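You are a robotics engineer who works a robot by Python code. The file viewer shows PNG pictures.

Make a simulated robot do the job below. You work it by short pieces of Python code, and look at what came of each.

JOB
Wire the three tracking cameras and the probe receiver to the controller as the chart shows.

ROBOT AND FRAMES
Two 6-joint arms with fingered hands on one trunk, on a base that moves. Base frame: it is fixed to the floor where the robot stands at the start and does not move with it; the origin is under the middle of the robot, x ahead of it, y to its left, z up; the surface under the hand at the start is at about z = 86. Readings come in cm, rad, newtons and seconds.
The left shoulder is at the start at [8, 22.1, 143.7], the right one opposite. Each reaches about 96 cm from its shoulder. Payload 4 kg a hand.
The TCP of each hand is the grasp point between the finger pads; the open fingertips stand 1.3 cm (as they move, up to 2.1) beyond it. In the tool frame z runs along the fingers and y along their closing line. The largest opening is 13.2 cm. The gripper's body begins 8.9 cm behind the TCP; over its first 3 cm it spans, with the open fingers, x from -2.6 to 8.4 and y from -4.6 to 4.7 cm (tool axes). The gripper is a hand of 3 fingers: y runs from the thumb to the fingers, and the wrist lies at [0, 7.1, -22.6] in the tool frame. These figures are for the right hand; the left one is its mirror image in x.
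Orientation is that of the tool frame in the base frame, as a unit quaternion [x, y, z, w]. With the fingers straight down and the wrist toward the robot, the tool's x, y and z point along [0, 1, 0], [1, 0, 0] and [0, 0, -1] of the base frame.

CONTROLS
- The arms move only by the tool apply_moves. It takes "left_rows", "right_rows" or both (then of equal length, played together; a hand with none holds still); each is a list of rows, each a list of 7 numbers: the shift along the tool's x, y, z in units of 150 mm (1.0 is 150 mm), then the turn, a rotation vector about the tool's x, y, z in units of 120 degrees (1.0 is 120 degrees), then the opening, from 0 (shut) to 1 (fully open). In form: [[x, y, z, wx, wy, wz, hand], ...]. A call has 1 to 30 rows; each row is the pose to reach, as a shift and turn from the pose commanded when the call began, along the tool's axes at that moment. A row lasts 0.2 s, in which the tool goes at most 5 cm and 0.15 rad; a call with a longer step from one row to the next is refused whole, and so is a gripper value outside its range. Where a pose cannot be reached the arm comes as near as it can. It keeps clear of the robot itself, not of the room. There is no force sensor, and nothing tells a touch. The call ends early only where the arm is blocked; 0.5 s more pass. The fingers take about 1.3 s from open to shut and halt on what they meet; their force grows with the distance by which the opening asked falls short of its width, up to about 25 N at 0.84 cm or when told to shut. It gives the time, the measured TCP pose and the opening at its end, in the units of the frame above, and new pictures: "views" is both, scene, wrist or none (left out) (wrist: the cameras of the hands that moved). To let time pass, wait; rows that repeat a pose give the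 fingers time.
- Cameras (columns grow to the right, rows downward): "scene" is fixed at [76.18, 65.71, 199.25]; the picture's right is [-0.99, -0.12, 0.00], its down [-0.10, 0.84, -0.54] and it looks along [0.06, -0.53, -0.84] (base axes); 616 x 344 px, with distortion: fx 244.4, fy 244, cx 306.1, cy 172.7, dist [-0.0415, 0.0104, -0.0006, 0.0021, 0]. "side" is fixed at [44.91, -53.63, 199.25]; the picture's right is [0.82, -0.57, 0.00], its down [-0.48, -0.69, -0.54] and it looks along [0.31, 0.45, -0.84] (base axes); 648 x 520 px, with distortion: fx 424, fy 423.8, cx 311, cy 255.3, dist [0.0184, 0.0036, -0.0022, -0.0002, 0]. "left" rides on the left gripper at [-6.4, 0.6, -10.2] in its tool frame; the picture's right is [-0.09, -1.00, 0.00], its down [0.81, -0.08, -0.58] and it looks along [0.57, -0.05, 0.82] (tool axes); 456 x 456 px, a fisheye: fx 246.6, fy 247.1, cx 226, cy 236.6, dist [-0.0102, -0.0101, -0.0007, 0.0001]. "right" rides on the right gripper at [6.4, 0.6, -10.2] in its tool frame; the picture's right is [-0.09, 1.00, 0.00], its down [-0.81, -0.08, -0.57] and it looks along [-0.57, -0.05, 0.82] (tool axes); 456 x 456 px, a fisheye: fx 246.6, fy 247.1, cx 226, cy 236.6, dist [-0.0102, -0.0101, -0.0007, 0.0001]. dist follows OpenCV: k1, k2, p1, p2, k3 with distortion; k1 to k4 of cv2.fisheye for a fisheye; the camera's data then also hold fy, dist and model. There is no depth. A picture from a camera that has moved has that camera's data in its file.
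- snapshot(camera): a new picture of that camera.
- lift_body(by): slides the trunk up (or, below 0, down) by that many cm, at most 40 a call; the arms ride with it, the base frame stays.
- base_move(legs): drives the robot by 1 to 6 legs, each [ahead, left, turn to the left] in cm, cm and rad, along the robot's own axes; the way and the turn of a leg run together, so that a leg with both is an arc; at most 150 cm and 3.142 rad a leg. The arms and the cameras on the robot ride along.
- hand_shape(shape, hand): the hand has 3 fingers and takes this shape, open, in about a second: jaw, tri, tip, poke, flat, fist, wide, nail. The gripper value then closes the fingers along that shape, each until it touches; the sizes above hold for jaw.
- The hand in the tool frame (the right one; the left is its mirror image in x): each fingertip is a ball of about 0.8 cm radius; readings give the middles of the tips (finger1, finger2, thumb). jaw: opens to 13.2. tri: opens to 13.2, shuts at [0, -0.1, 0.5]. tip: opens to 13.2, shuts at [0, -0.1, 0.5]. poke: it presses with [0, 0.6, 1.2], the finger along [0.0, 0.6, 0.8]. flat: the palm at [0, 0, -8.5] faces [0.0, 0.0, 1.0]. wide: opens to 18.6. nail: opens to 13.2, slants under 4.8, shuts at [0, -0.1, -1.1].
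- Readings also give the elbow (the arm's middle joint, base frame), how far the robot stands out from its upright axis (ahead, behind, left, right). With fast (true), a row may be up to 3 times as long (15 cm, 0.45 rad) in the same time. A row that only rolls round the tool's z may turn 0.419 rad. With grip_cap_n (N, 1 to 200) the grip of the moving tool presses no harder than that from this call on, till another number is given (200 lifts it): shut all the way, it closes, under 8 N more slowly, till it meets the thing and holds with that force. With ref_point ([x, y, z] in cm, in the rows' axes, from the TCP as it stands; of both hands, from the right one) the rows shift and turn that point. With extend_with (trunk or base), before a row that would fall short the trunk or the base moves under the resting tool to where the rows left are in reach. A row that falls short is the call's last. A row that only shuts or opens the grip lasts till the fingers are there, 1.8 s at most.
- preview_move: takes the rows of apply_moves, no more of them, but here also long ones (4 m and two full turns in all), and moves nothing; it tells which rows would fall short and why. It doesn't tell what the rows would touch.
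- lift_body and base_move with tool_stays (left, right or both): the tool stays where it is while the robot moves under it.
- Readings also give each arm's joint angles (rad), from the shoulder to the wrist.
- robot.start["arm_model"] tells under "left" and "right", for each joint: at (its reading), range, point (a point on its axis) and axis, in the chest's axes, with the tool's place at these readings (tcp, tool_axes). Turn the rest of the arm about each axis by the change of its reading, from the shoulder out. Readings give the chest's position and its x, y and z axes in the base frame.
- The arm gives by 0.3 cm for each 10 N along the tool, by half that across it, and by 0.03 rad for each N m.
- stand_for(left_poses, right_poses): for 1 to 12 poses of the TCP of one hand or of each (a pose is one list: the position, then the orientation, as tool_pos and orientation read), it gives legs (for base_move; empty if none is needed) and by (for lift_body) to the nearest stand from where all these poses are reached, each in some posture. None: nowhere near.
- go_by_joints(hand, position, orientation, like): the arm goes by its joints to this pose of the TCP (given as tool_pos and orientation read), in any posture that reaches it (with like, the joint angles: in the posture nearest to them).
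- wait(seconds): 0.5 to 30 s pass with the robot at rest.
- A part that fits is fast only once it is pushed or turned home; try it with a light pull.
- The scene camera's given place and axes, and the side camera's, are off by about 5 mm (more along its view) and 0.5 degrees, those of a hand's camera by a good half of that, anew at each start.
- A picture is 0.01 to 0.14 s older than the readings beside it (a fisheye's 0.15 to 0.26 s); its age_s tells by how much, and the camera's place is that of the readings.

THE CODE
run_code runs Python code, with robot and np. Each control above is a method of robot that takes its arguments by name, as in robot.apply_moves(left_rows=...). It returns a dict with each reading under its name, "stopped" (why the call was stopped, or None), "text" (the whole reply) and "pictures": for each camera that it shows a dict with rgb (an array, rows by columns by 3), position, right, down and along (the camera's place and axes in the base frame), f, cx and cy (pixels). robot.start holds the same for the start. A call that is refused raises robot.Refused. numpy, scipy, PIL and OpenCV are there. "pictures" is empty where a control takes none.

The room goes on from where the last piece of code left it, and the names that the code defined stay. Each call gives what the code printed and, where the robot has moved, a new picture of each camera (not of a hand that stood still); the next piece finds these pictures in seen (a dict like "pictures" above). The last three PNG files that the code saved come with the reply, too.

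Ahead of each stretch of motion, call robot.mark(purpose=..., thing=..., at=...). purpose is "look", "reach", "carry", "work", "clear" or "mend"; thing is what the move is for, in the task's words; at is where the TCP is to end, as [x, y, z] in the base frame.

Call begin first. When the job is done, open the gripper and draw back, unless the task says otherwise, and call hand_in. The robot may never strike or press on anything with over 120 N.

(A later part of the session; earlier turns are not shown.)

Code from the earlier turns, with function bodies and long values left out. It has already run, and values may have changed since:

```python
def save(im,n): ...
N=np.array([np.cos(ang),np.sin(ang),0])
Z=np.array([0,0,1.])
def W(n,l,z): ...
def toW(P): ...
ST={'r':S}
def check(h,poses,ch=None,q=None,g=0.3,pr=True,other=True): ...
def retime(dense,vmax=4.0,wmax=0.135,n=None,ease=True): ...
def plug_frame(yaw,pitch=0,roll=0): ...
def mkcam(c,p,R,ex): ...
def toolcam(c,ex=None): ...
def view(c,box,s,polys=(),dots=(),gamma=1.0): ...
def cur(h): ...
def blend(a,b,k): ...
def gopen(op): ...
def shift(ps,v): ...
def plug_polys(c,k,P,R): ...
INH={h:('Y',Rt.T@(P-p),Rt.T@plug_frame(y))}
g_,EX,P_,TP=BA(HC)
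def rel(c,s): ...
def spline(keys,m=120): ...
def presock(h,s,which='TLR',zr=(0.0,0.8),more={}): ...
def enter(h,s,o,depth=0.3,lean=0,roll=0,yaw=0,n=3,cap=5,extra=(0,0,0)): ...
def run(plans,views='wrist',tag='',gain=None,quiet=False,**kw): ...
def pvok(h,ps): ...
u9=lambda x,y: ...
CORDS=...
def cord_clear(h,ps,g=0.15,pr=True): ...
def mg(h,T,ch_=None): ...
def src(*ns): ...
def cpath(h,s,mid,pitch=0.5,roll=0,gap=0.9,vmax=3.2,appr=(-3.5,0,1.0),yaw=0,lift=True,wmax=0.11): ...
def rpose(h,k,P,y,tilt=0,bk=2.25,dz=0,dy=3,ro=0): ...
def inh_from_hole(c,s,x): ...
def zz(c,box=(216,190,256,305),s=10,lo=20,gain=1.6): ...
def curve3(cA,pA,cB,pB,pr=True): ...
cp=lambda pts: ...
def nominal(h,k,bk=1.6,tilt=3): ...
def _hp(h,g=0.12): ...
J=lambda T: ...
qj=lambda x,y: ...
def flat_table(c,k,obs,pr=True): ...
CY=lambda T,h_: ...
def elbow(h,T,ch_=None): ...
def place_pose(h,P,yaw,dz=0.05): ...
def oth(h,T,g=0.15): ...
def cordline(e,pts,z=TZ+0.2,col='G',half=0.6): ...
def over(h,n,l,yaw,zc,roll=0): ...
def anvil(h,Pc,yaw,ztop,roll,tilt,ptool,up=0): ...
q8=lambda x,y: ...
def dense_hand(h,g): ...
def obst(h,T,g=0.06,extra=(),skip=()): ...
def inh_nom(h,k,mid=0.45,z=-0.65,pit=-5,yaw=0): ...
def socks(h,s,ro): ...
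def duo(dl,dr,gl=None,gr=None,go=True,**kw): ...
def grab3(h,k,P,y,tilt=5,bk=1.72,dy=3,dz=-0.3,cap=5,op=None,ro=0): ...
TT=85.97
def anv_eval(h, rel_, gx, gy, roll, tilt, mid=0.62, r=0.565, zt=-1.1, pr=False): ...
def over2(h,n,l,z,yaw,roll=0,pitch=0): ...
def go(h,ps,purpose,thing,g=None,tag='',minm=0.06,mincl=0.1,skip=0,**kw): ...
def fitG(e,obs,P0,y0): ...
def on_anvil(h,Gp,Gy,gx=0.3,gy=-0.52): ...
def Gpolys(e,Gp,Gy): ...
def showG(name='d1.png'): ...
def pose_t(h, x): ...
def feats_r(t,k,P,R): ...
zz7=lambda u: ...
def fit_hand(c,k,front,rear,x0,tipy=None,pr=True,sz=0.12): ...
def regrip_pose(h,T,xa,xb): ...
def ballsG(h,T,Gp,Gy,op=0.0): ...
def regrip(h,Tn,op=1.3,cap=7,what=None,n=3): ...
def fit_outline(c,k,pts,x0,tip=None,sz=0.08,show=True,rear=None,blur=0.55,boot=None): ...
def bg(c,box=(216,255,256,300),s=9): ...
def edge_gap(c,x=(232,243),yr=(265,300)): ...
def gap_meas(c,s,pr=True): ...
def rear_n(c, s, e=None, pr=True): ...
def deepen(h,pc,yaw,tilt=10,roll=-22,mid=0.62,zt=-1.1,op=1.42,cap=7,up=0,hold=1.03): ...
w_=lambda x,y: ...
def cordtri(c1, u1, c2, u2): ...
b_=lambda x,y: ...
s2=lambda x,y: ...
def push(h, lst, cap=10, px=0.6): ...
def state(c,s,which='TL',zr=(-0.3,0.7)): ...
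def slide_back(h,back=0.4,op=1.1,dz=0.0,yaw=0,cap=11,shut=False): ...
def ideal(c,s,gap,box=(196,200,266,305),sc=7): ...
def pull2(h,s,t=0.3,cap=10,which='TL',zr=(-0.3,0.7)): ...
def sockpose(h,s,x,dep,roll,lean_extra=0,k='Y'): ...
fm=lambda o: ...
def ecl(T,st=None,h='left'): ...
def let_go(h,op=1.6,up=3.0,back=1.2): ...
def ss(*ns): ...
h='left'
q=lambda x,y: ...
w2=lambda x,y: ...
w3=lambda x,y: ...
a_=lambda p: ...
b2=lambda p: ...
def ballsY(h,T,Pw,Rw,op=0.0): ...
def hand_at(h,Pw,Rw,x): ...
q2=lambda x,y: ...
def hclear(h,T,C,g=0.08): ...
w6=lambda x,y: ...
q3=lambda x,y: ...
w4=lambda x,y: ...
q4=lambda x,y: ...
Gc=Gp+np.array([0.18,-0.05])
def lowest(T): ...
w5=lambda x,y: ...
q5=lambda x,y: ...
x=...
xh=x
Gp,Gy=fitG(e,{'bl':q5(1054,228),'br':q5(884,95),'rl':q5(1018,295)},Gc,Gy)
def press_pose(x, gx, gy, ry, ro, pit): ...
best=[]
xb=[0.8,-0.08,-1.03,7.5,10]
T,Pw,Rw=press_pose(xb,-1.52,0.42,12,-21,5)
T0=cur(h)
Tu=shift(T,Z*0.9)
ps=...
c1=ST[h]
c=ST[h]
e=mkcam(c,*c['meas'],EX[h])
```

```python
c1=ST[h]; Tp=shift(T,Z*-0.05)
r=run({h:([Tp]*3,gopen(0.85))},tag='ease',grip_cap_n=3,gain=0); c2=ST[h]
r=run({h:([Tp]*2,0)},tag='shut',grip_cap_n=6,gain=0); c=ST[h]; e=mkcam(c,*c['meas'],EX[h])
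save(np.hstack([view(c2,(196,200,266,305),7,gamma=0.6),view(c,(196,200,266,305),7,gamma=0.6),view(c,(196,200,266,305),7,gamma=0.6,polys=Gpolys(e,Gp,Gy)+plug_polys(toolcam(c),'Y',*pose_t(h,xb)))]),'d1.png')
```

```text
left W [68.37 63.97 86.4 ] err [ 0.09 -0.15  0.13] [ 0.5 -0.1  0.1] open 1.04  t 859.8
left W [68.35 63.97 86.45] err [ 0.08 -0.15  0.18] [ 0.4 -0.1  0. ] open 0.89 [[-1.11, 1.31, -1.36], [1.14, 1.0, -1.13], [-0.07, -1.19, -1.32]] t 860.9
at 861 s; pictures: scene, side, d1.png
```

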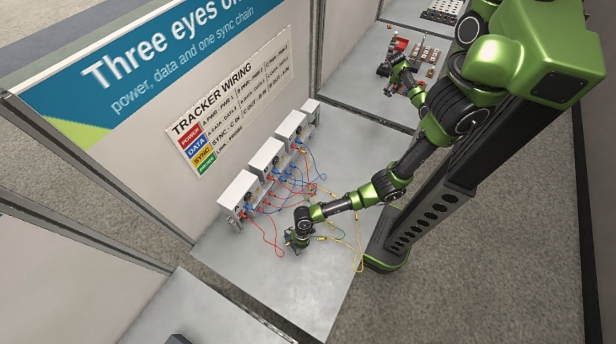

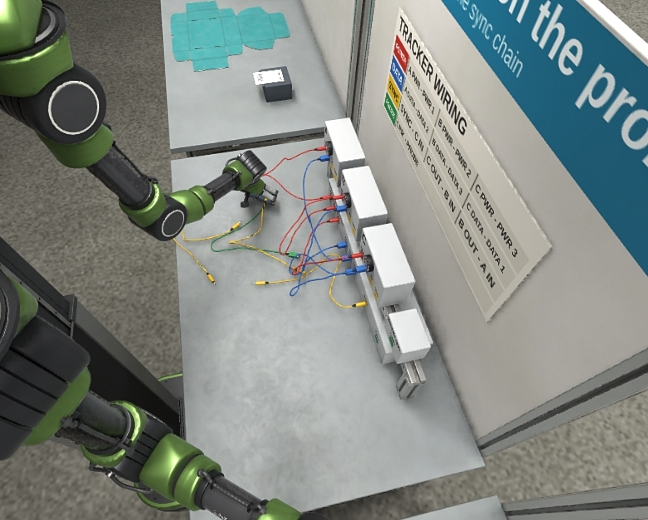

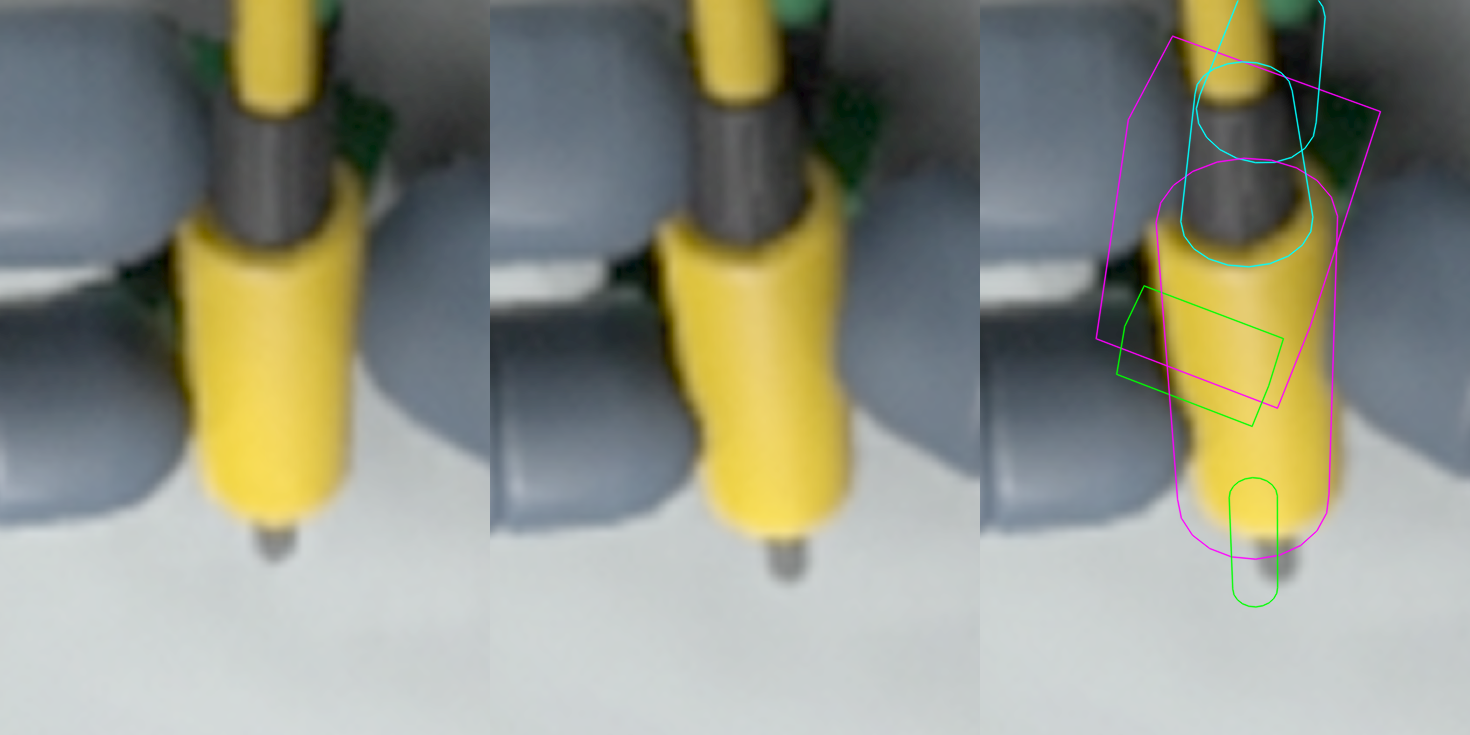

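```python
c1=ST[h]; robot.mark(purpose='carry',thing='yellow sync plug to A IN',at=(Tp[0]+Z*1.5).tolist())
r=run({h:([shift(Tp,Z*0.4),shift(Tp,Z*0.9),shift(Tp,Z*1.5)],0)},tag='lift',grip_cap_n=6,gain=0); c=ST[h]
save(np.hstack([view(x_,(196,200,266,305),7,gamma=0.6) for x_ in (c1,c)]),'d1.png')
```

```text
left W [68.29 63.99 87.69] err [ 0.02 -0.13 -0.09] [0.2 0.  0.1] open 0.76 [[-1.25, 1.18, -1.19], [1.14, 1.0, -1.13], [0.02, -1.22, -1.22]] t 862.1
at 862 s; pictures: scene, left, side, d1.png
```

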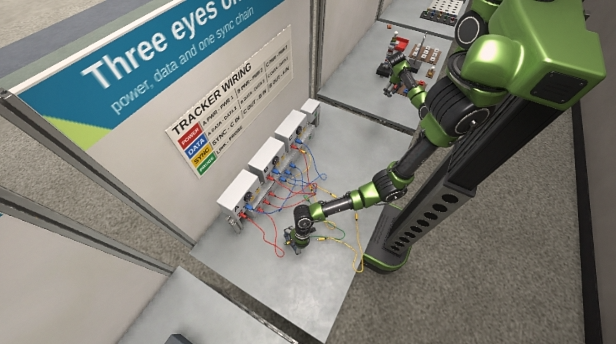

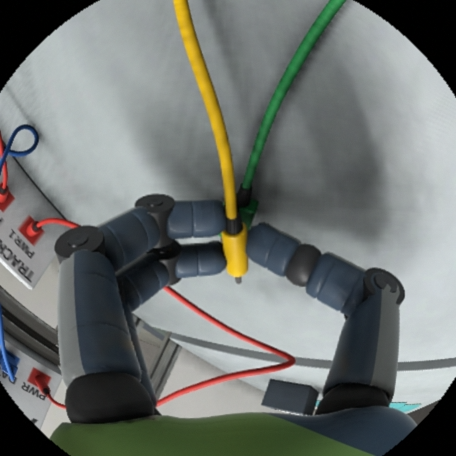

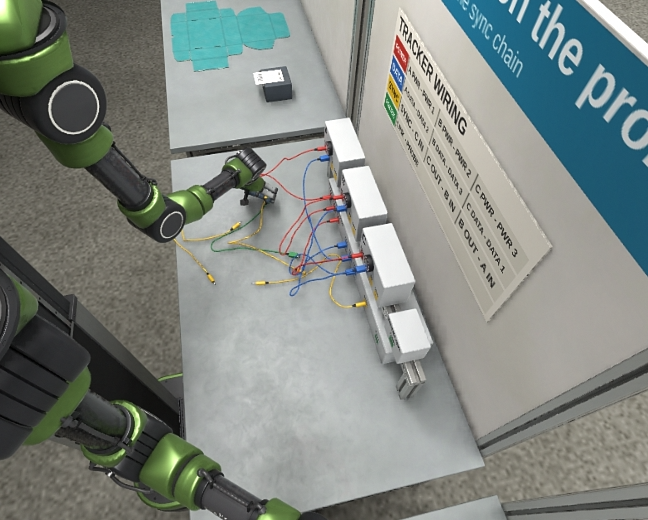

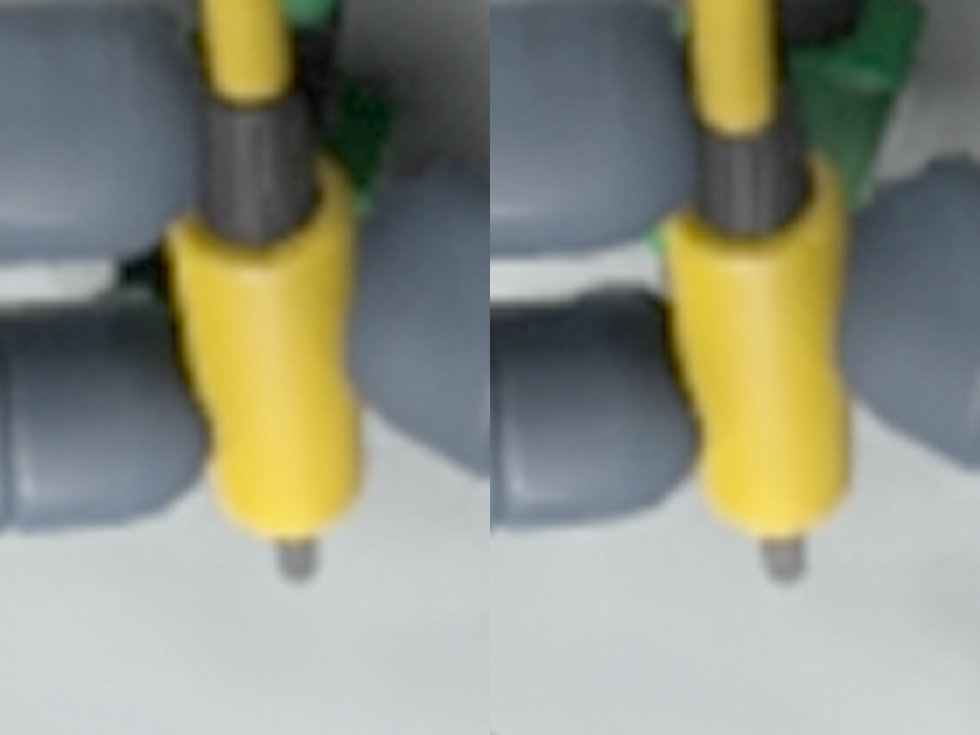

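```python
x=fit_outline(c,'Y',[(664,235),(677,340),(708,490),(780,540),(740,528),(825,525),(847,200),(850,440),(851,480)],[0.8,-0.1,-0.88,11,13],tip=(786,585),rear=(748,240),sz=0.05,blur=0.35)
xh=x; INH[h]=('Y',*pose_t(h,x))
for roll in(0,3,6):
    for le in(0,3): T=sockpose(h,'AIN',x,1.2,roll,le); print(roll,le,obst(h,T),ecl(T))
print({k:[toW(p).round(0).tolist() for p in v[::12]] for k,v in CORDS.items()})
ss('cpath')
```

```text
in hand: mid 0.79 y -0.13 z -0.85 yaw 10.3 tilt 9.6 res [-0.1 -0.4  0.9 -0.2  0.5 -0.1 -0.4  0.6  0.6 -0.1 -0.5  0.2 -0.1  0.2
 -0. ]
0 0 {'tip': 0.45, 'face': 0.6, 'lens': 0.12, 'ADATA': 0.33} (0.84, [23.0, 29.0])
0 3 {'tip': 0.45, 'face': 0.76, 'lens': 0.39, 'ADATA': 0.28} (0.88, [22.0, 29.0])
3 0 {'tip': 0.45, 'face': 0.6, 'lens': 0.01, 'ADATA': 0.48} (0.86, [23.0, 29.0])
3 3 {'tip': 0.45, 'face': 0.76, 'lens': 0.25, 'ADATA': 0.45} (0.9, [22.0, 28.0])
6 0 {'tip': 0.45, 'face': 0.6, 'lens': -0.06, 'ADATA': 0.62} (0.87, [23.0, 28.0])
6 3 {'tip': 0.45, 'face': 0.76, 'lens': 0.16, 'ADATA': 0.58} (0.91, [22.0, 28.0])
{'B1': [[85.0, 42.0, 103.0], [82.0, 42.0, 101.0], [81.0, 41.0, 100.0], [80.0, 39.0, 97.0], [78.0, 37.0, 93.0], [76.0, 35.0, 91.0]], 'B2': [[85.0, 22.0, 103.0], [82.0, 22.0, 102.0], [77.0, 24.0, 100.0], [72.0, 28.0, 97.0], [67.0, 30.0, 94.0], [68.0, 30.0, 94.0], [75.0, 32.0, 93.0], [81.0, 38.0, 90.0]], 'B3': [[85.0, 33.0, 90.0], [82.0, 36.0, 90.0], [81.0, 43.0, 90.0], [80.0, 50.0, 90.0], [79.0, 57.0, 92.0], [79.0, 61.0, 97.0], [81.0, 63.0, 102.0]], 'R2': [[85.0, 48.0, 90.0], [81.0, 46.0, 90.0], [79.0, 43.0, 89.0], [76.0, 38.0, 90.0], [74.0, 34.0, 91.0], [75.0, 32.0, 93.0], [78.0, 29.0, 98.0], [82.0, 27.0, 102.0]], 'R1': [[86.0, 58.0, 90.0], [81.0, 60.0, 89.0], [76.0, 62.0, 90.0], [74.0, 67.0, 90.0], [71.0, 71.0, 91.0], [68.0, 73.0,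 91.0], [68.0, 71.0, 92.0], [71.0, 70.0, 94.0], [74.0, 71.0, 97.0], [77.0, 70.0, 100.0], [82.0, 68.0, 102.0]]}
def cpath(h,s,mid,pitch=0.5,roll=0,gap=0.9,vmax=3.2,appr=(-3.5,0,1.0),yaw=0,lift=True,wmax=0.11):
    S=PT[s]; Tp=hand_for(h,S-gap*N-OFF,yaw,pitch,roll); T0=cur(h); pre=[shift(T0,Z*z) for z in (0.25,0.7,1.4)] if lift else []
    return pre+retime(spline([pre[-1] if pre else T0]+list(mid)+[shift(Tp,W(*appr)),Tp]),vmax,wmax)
at 862 s; pictures: d2.png
```

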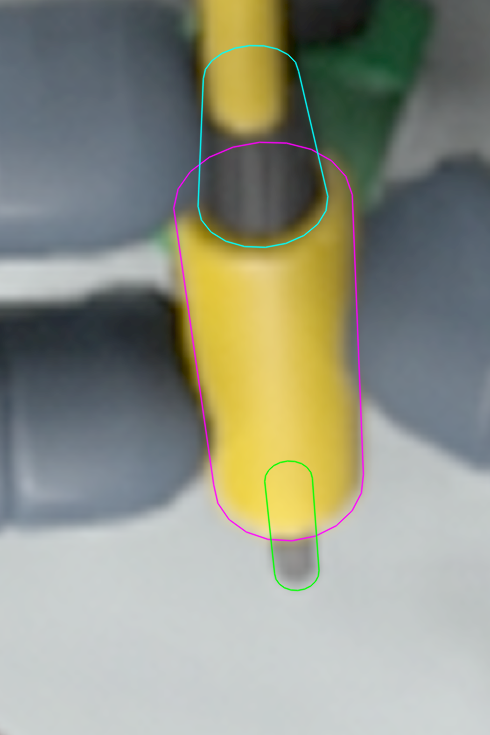

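```python
s='AIN'
mid=[over2(h,67.5,61.5,91.5,55,-14,4),over2(h,70.5,57,99,28,-4,3),over2(h,78.5,57.8,105,6,0,2)]
ps=cpath(h,s,mid,pitch=1.0,roll=1,gap=0.9,vmax=2.6,lift=False,wmax=0.09)
print(len(ps)); cord_clear(h,ps); print(obst(h,ps[-1]),[hclear(h,p,CORDS['B3']) for p in ps[::2]],[hclear(h,p,CORDS['R1']) for p in ps[::2]])
d=check(h,ps,g=0.08); print(pvok(h,ps))
```

```text
18
{'B1': (10.9, 17, 3), 'B2': (19.9, 9, 1), 'B3': (0.8, 16, 13), 'R2': (14.5, 17, 7), 'R1': (3.1, 17, 15)} of 18
{'tip': 2.5, 'face': 2.72, 'lens': 2.12, 'ADATA': 0.91} [7.5, 7.9, 8.4, 8.8, 8.8, 8.3, 6.4, 2.8, 0.9] [3.9, 6.0, 7.8, 8.6, 9.9, 10.0, 8.7, 5.9, 3.5]
left {'n': 18, 'marg': np.float64(0.64), 'at': 7, 'jstep': np.float64(0.1), 'clear': (1.4, 6, 14), 'cat': 17, 'other': np.float64(31.1), 'qend': [0.45, 0.3, 1.41, -0.54, -1.16, -2.05]}
preview: every row is in reach
every row is in reach
at 862 s; pictures: scene, side
```

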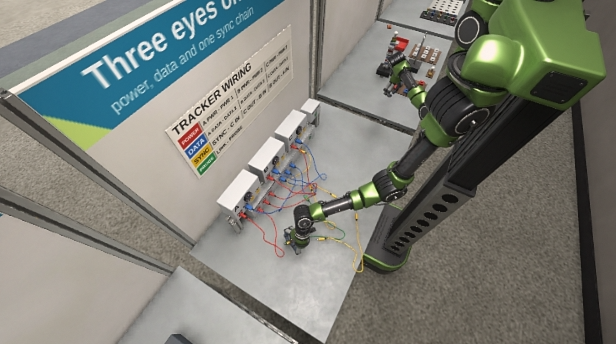

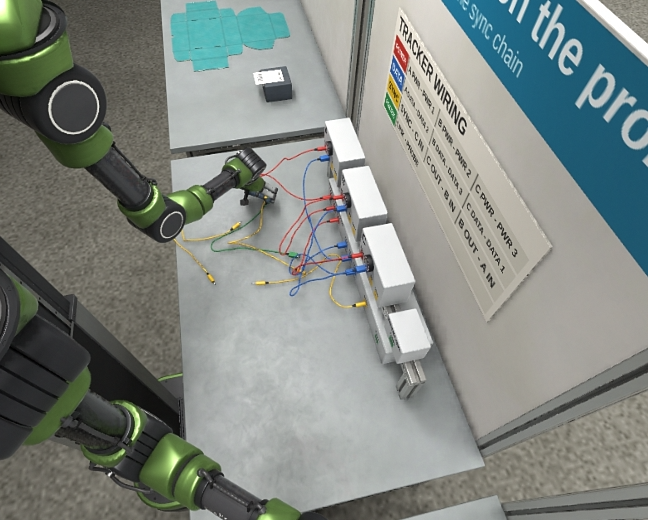

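```python
r=go(h,ps,'carry','yellow sync plug to A IN',tag='carry',grip_cap_n=6)
c=presock(h,s,which='TLR')
```

```text
left {'n': 18, 'marg': np.float64(0.64), 'at': 7, 'jstep': np.float64(0.1), 'clear': (1.4, 6, 14), 'cat': 17, 'other': np.float64(31.1), 'qend': [0.45, 0.3, 1.41, -0.54, -1.16, -2.05]}
preview: every row is in reach
left W [ 85.01  59.16 101.99] err [-0.18 -0.16  0.07] [0.1 0.3 0.1] open 0.73 [[-1.25, 1.25, -1.3], [1.14, 1.0, -1.13], [0.02, -1.24, -1.25]] t 866.1
loc-cmd [-0.19 -0.11 -0.09] loc-meas [-0.1  -0.03 -0.13] res {'T': 0.0, 'L': 0.0, 'R': 0.0}
tip-socket [-1.13 -0.13  0.01] yaw 0.1 pitch 0.7 roll 1.1 lean 10.3
at 866 s; pictures: scene, left, side, d1.png
```

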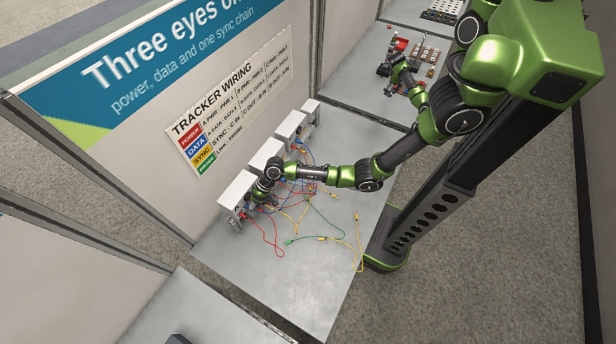

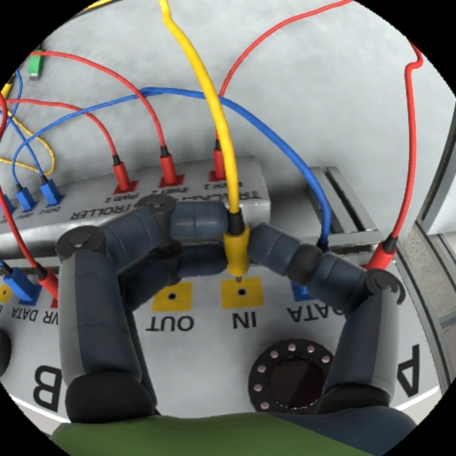

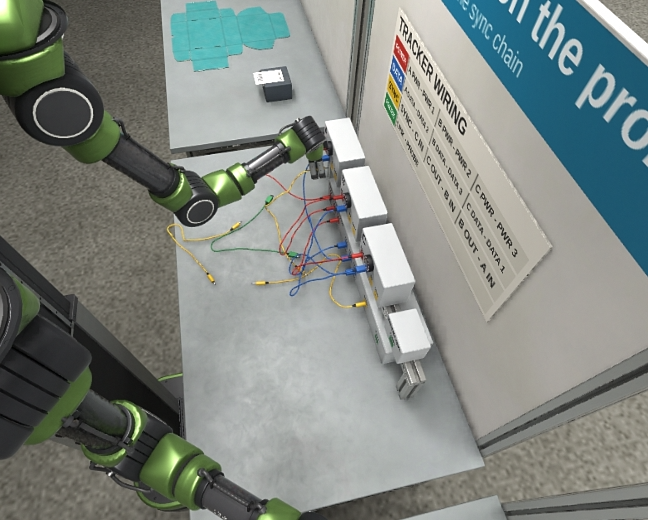

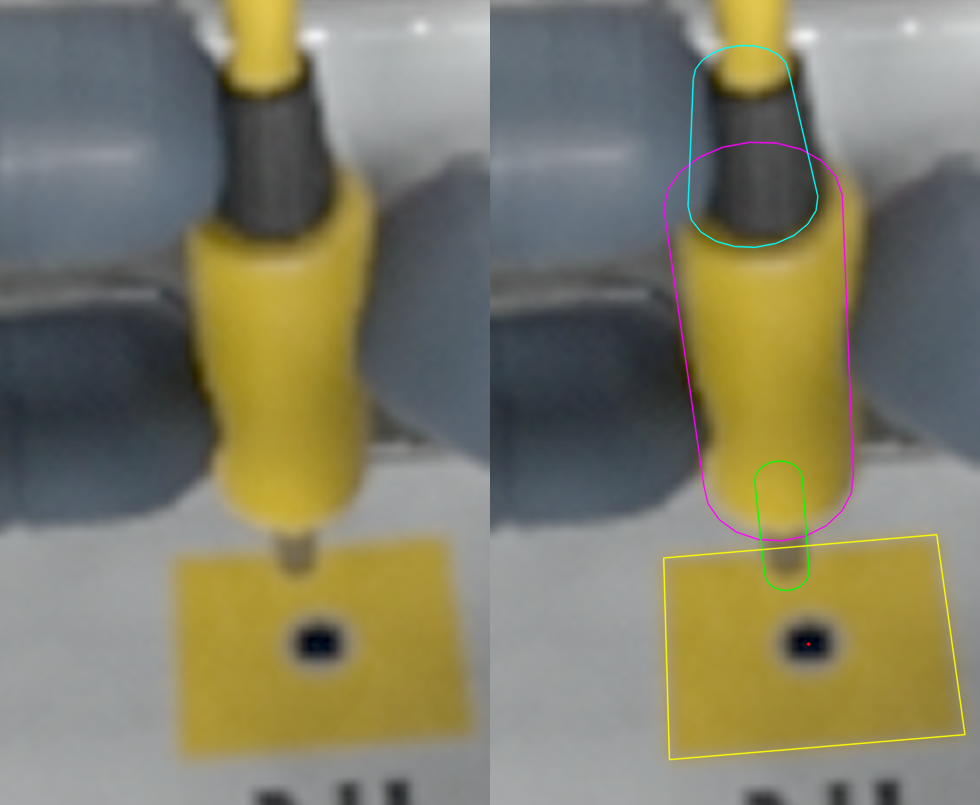

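```python
x=fit_outline(c,'Y',[(187,235),(196,330),(216,480),(292,535),(250,523),(335,522),(376,205),(368,430),(365,470)],list(xh),tip=(296,580),rear=(278,243),sz=0.05,blur=0.35)
xh=x; INH[h]=('Y',*pose_t(h,x)); o=rel(c,s)
```

```text
in hand: mid 0.76 y -0.19 z -0.86 yaw 8.7 tilt 10.8 res [-0.4 -0.4  0.4  0.1  0.5  0.2 -0.7  0.1  0.5 -0.3 -0.6  0.1 -0.2 -0.
  0. ]
tip-socket [-1.14 -0.14 -0.04] yaw -1.5 pitch -0.5 roll 1.4 lean 10.3
at 866 s; pictures: d2.png
```

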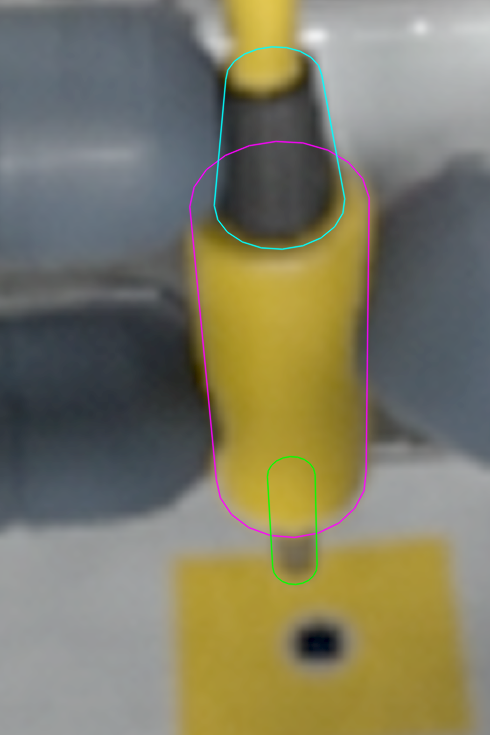

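```python
c=enter(h,s,o,depth=0.25,lean=0.7,yaw=0.6,cap=8)
state(c,s)
save(np.hstack([view(c,(196,200,266,305),7,gamma=0.5),ideal(c,s,0.95)]),'d2.png')
```

```text
clear (0.4, 6, 14, 0.86)
left W [ 86.47  59.35 101.95] err [-0.03 -0.   -0.02] [-0.1 -0.1 -0. ] open 0.63 [[-1.25, 1.25, -1.3], [1.16, 0.99, -0.94], [0.04, -1.14, -1.23]] t 867.5
loc-cmd [-0.1  -0.11 -0.11] loc-meas [-0.07 -0.11 -0.1 ] res {'T': 0.0, 'L': 0.0}
AIN plate edge 0.99 (1.00) body 0.02 slope 0.67 -> gap 0.74
tip-socket [ 0.34 -0.01 -0.01] yaw -1.0 pitch 0.5 roll 1.2 lean 11.3
{'tip': 1.29, 'face': 1.62, 'lens': 1.07, 'ADATA': 0.36}
pinch off axis [ 0.04 -0.03]
at 868 s; pictures: scene, left, side, d1.png, d2.png
```

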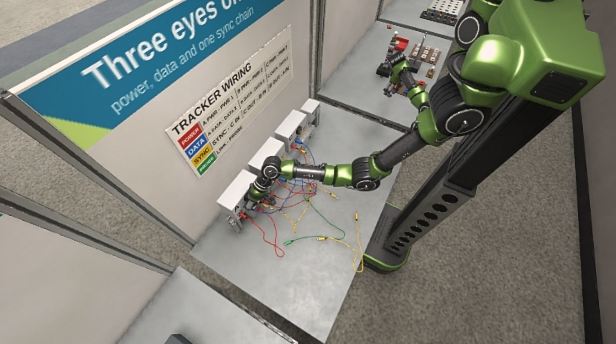

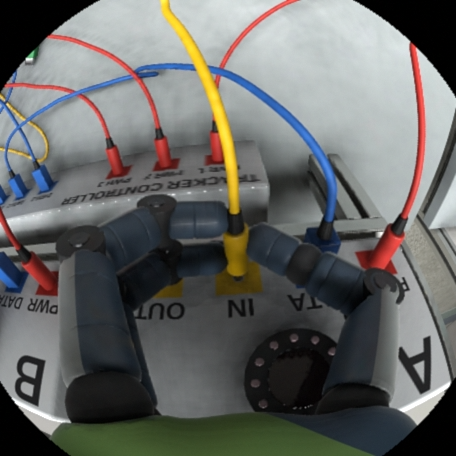

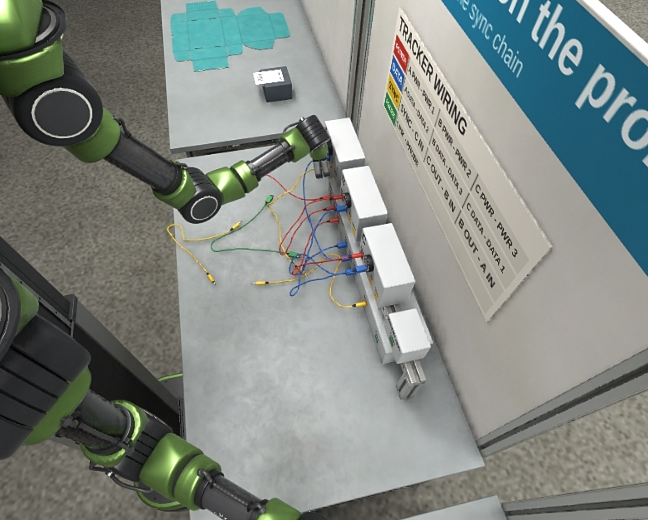

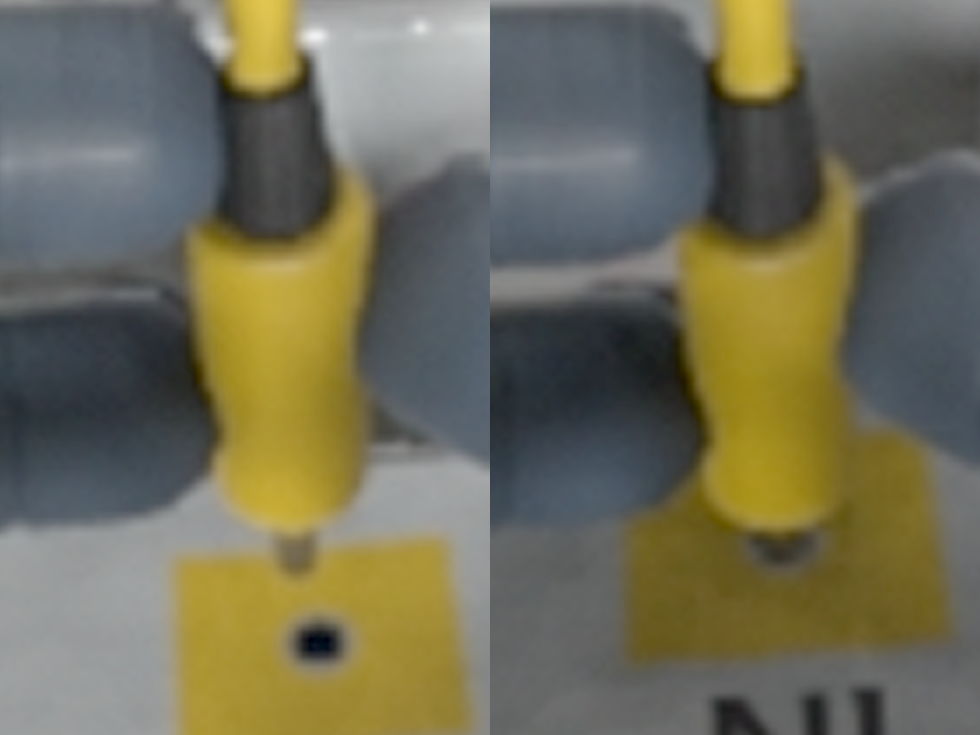

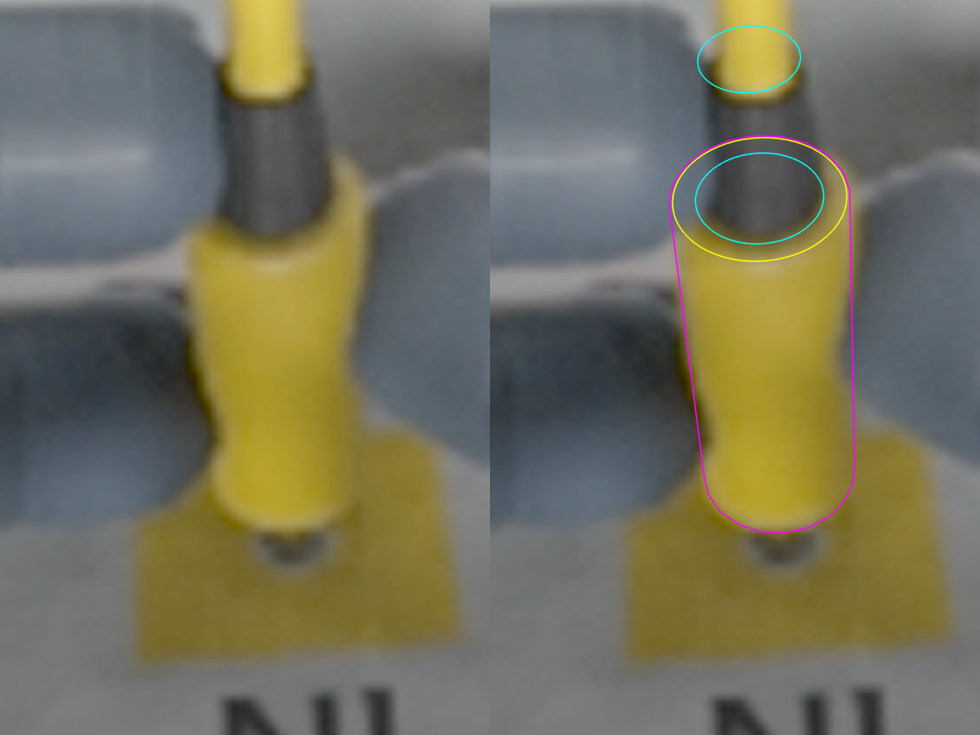

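```python
robot.mark(purpose='work',thing='push yellow sync plug home in A IN',at=(cur(h)[0]+N*0.9).tolist())
c=push(h,[((0.45,-0.04,0.03),0.5,2),((0.45,0,0.05),1.0,3)],cap=11)
state(c,s)
save(np.hstack([view(c,(196,200,266,305),7,gamma=0.5),ideal(c,s,0.2)]),'d2.png')
```

```text
left W [ 87.1   59.35 101.81] err [-0.34  0.04 -0.22] [-0.1  0.1  0.2] open 0.63 [[-1.14, 1.17, -1.3], [1.17, 1.04, -1.06], [0.04, -1.14, -1.23]] t 869.0
loc-cmd [-0.34 -0.02 -0.26] loc-meas [-0.   -0.06 -0.04] res {'T': -0.0, 'L': 0.0}
AIN plate edge 1.00 (1.00) body 0.24 slope 0.68 -> gap 0.42
tip-socket [ 1.01  0.05 -0.01] yaw -0.8 pitch 1.8 roll 1.0 lean 12.6
{'tip': 0.62, 'face': 1.03, 'lens': 0.59, 'ADATA': 0.25}
pinch off axis [ 0.09 -0.1 ]
at 869 s; pictures: scene, left, side, d1.png, d2.png
```

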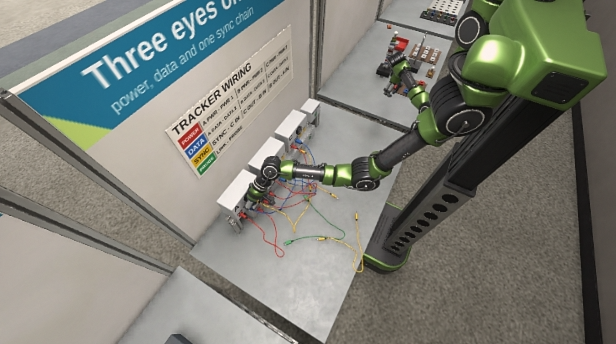

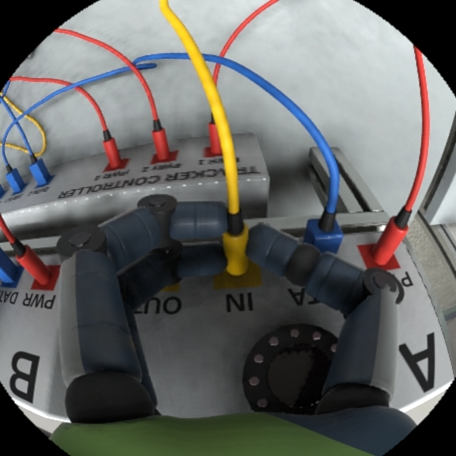

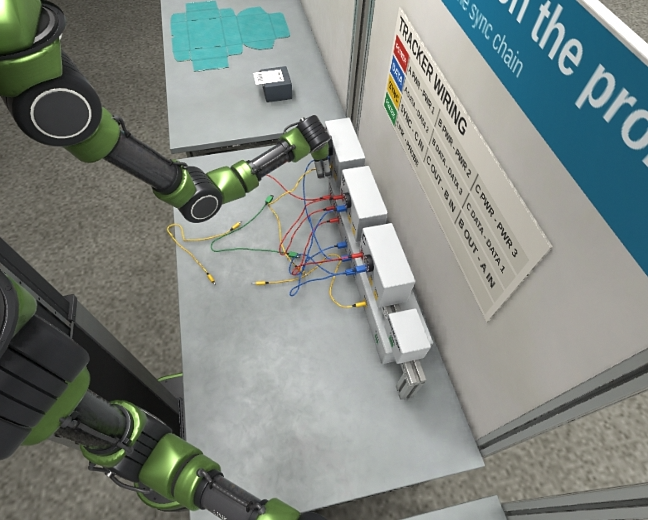

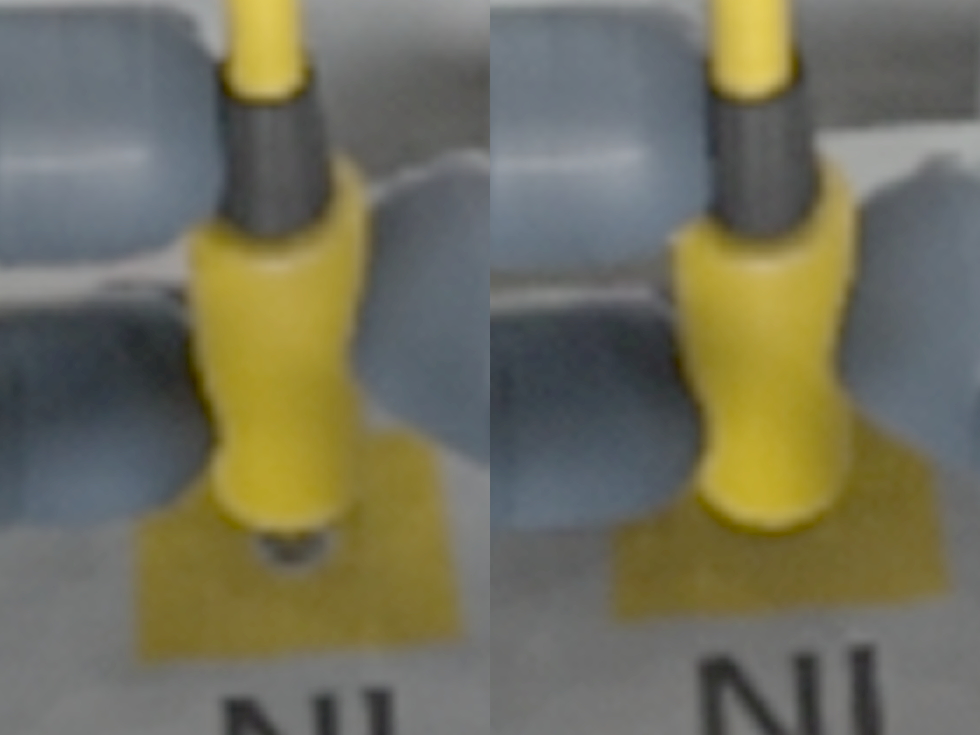

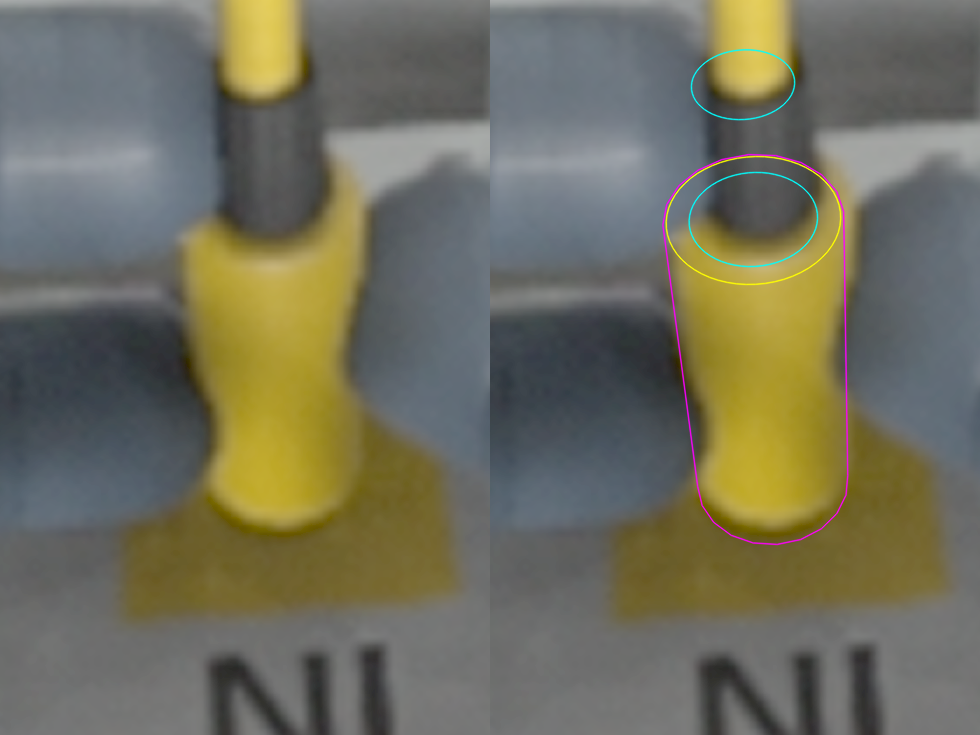

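```python
c=push(h,[((0.0,-0.07,0.12),0.3,1),((0.45,0,0.08),0.7,3)],cap=11)
state(c,s)
save(np.hstack([view(c,(196,200,266,305),7,gamma=0.5),ideal(c,s,0.0)]),'d2.png')
```

```text
left W [ 87.48  59.23 101.98] err [-0.44 -0.   -0.24] [-0.4  0.1  0.2] open 0.63 [[-1.23, 1.19, -1.28], [1.21, 0.98, -0.99], [0.04, -1.14, -1.23]] t 870.4
loc-cmd [-0.53 -0.02 -0.36] loc-meas [-0.09 -0.02 -0.11] res {'T': 0.0, 'L': -0.0}
AIN plate edge 1.03 (1.00) body 0.44 slope 0.68 -> gap 0.17
tip-socket [ 1.28 -0.02  0.14] yaw -0.9 pitch 2.7 roll 0.6 lean 13.5
{'tip': 0.35, 'face': 0.78, 'lens': 0.39, 'ADATA': 0.34}
pinch off axis [0.02 0.01]
at 870 s; pictures: scene, left, side, d1.png, d2.png
```

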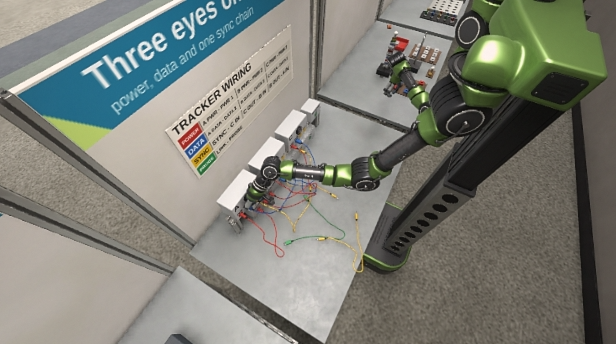

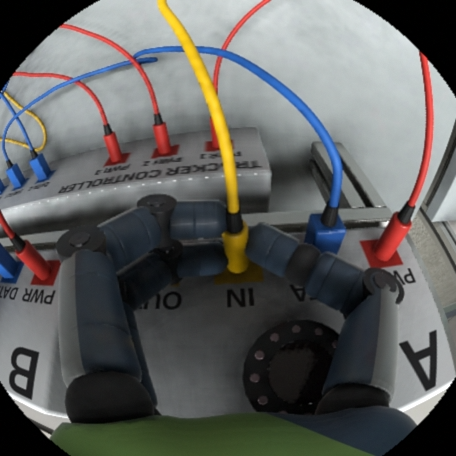

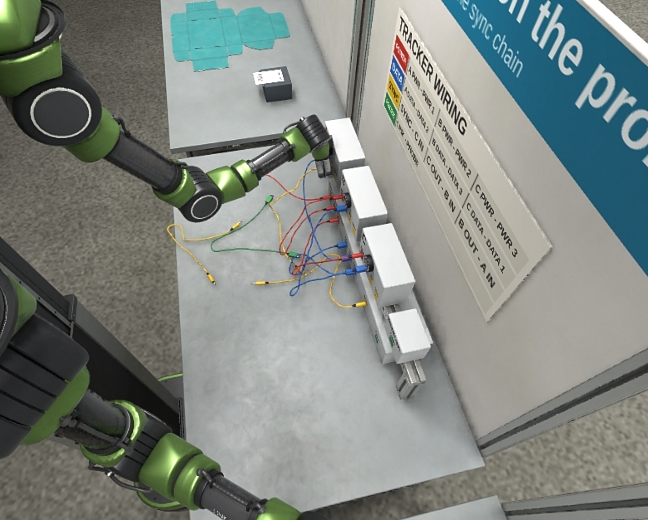

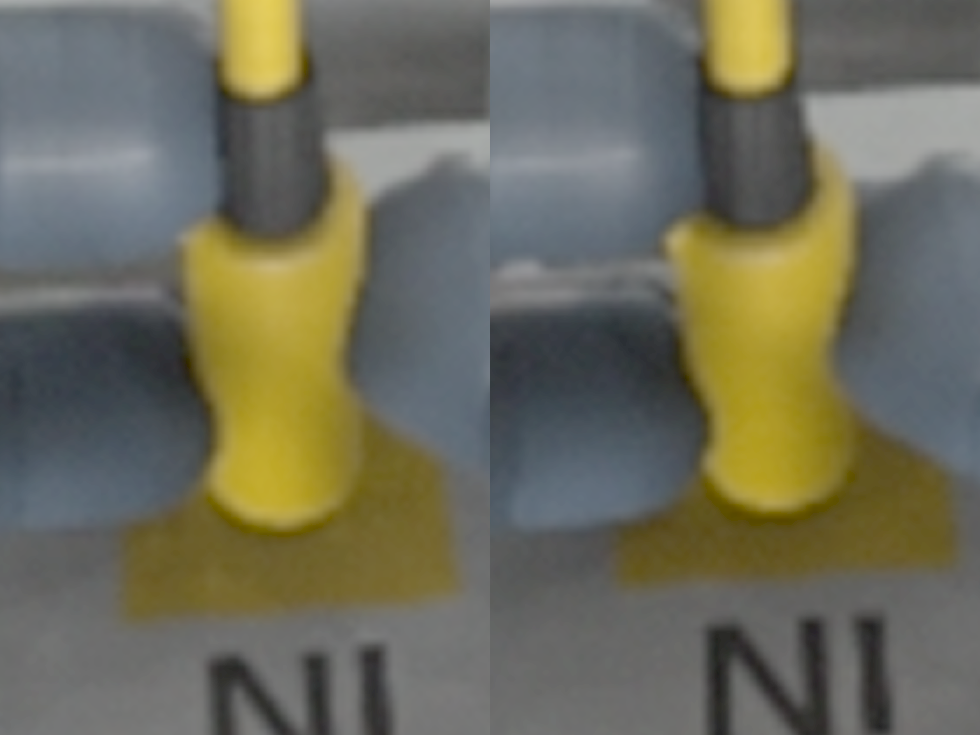

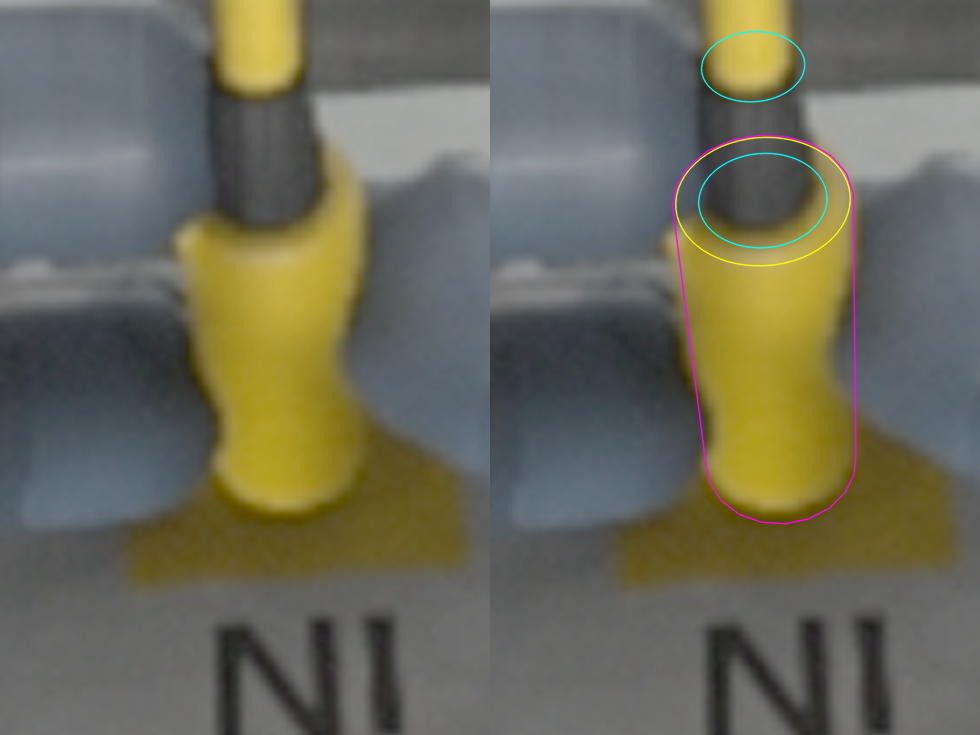

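```python
c=push(h,[((0.3,0.02,0.03),0.8,3)],cap=12)
state(c,s)
save(np.hstack([view(c,(196,200,266,305),7,gamma=0.5),ideal(c,s,0.0)]),'d2.png')
```

```text
left W [ 87.72  59.27 102.  ] err [-0.51  0.02 -0.25] [-0.1 -0.   0.3] open 0.63 [[-1.27, 1.13, -1.24], [1.21, 0.98, -0.99], [0.04, -1.14, -1.23]] t 871.3
loc-cmd [-0.61 -0.   -0.38] loc-meas [-0.11 -0.02 -0.12] res {'T': 0.0, 'L': -0.0}
AIN plate edge 1.02 (1.00) body 0.59 slope 0.67 -> gap -0.07
tip-socket [1.49 0.02 0.19] yaw -0.8 pitch 3.7 roll 0.8 lean 14.4
{'tip': 0.14, 'face': 0.58, 'lens': 0.29, 'ADATA': 0.33}
pinch off axis [0.06 0.02]
at 871 s; pictures: scene, side, d1.png, d2.png
```

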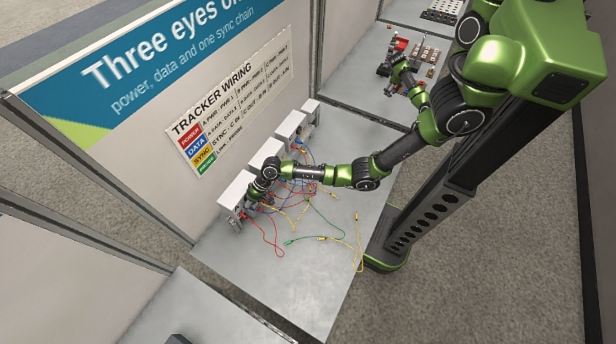

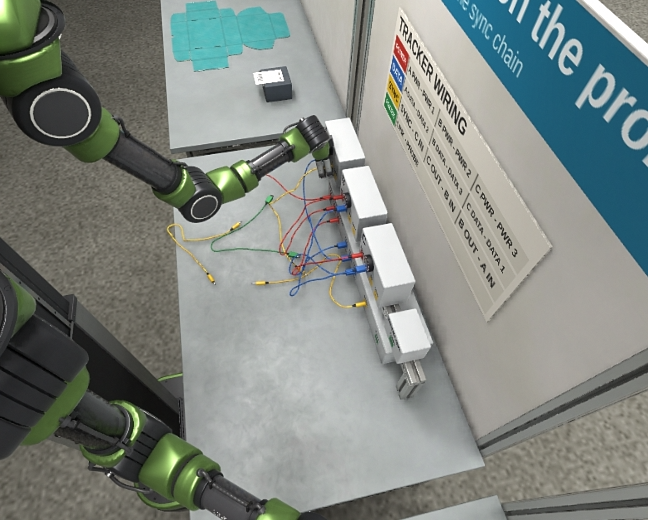

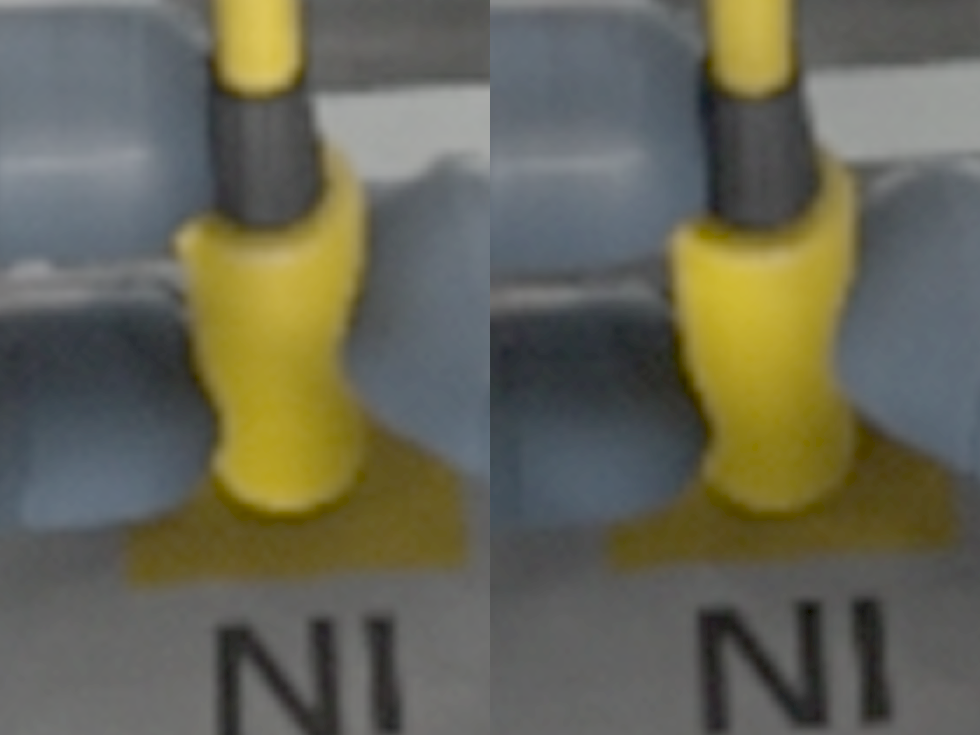

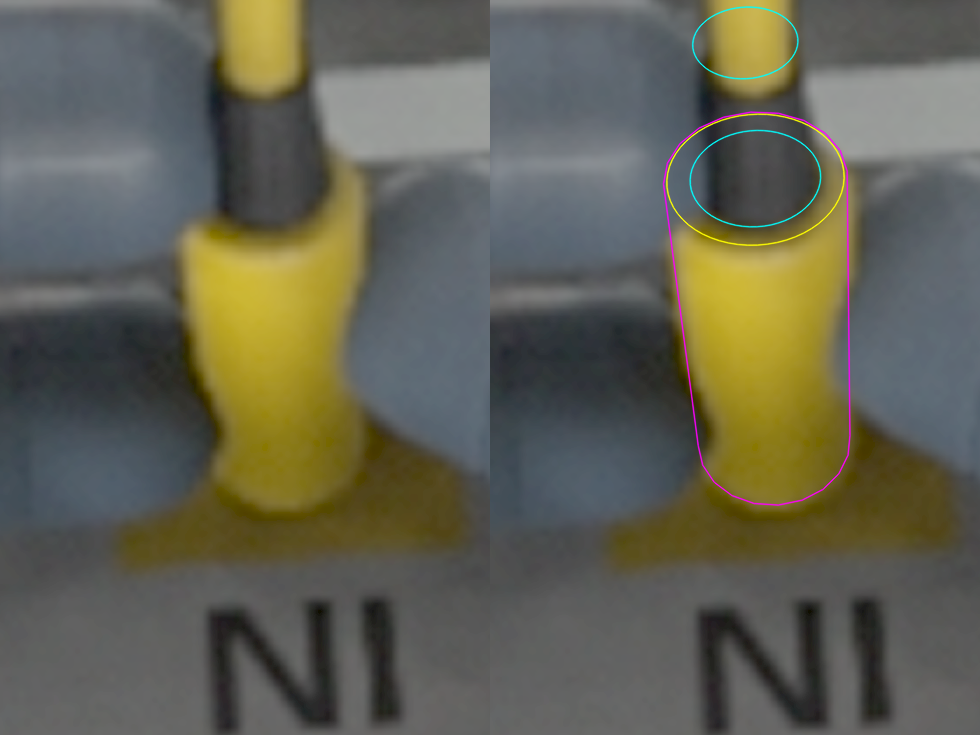

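```python
c=pull2(h,s)
```

```text
left W [ 87.65  59.28 101.84] err [ 0.29 -0.   -0.06] [ 0.1 -0.3  0.1] open 0.5 [[-1.27, 1.13, -1.24], [1.17, 0.84, -1.03], [-0.01, -1.19, -1.09]] t 872.9
loc-cmd [ 0.25 -0.06 -0.13] loc-meas [-0.04 -0.05 -0.07] res {'T': -0.0, 'L': 0.0}
AIN plate edge 1.01 (1.00) body 0.56 slope 0.66 -> gap -0.04
at 873 s; pictures: scene, side, d1.png
```

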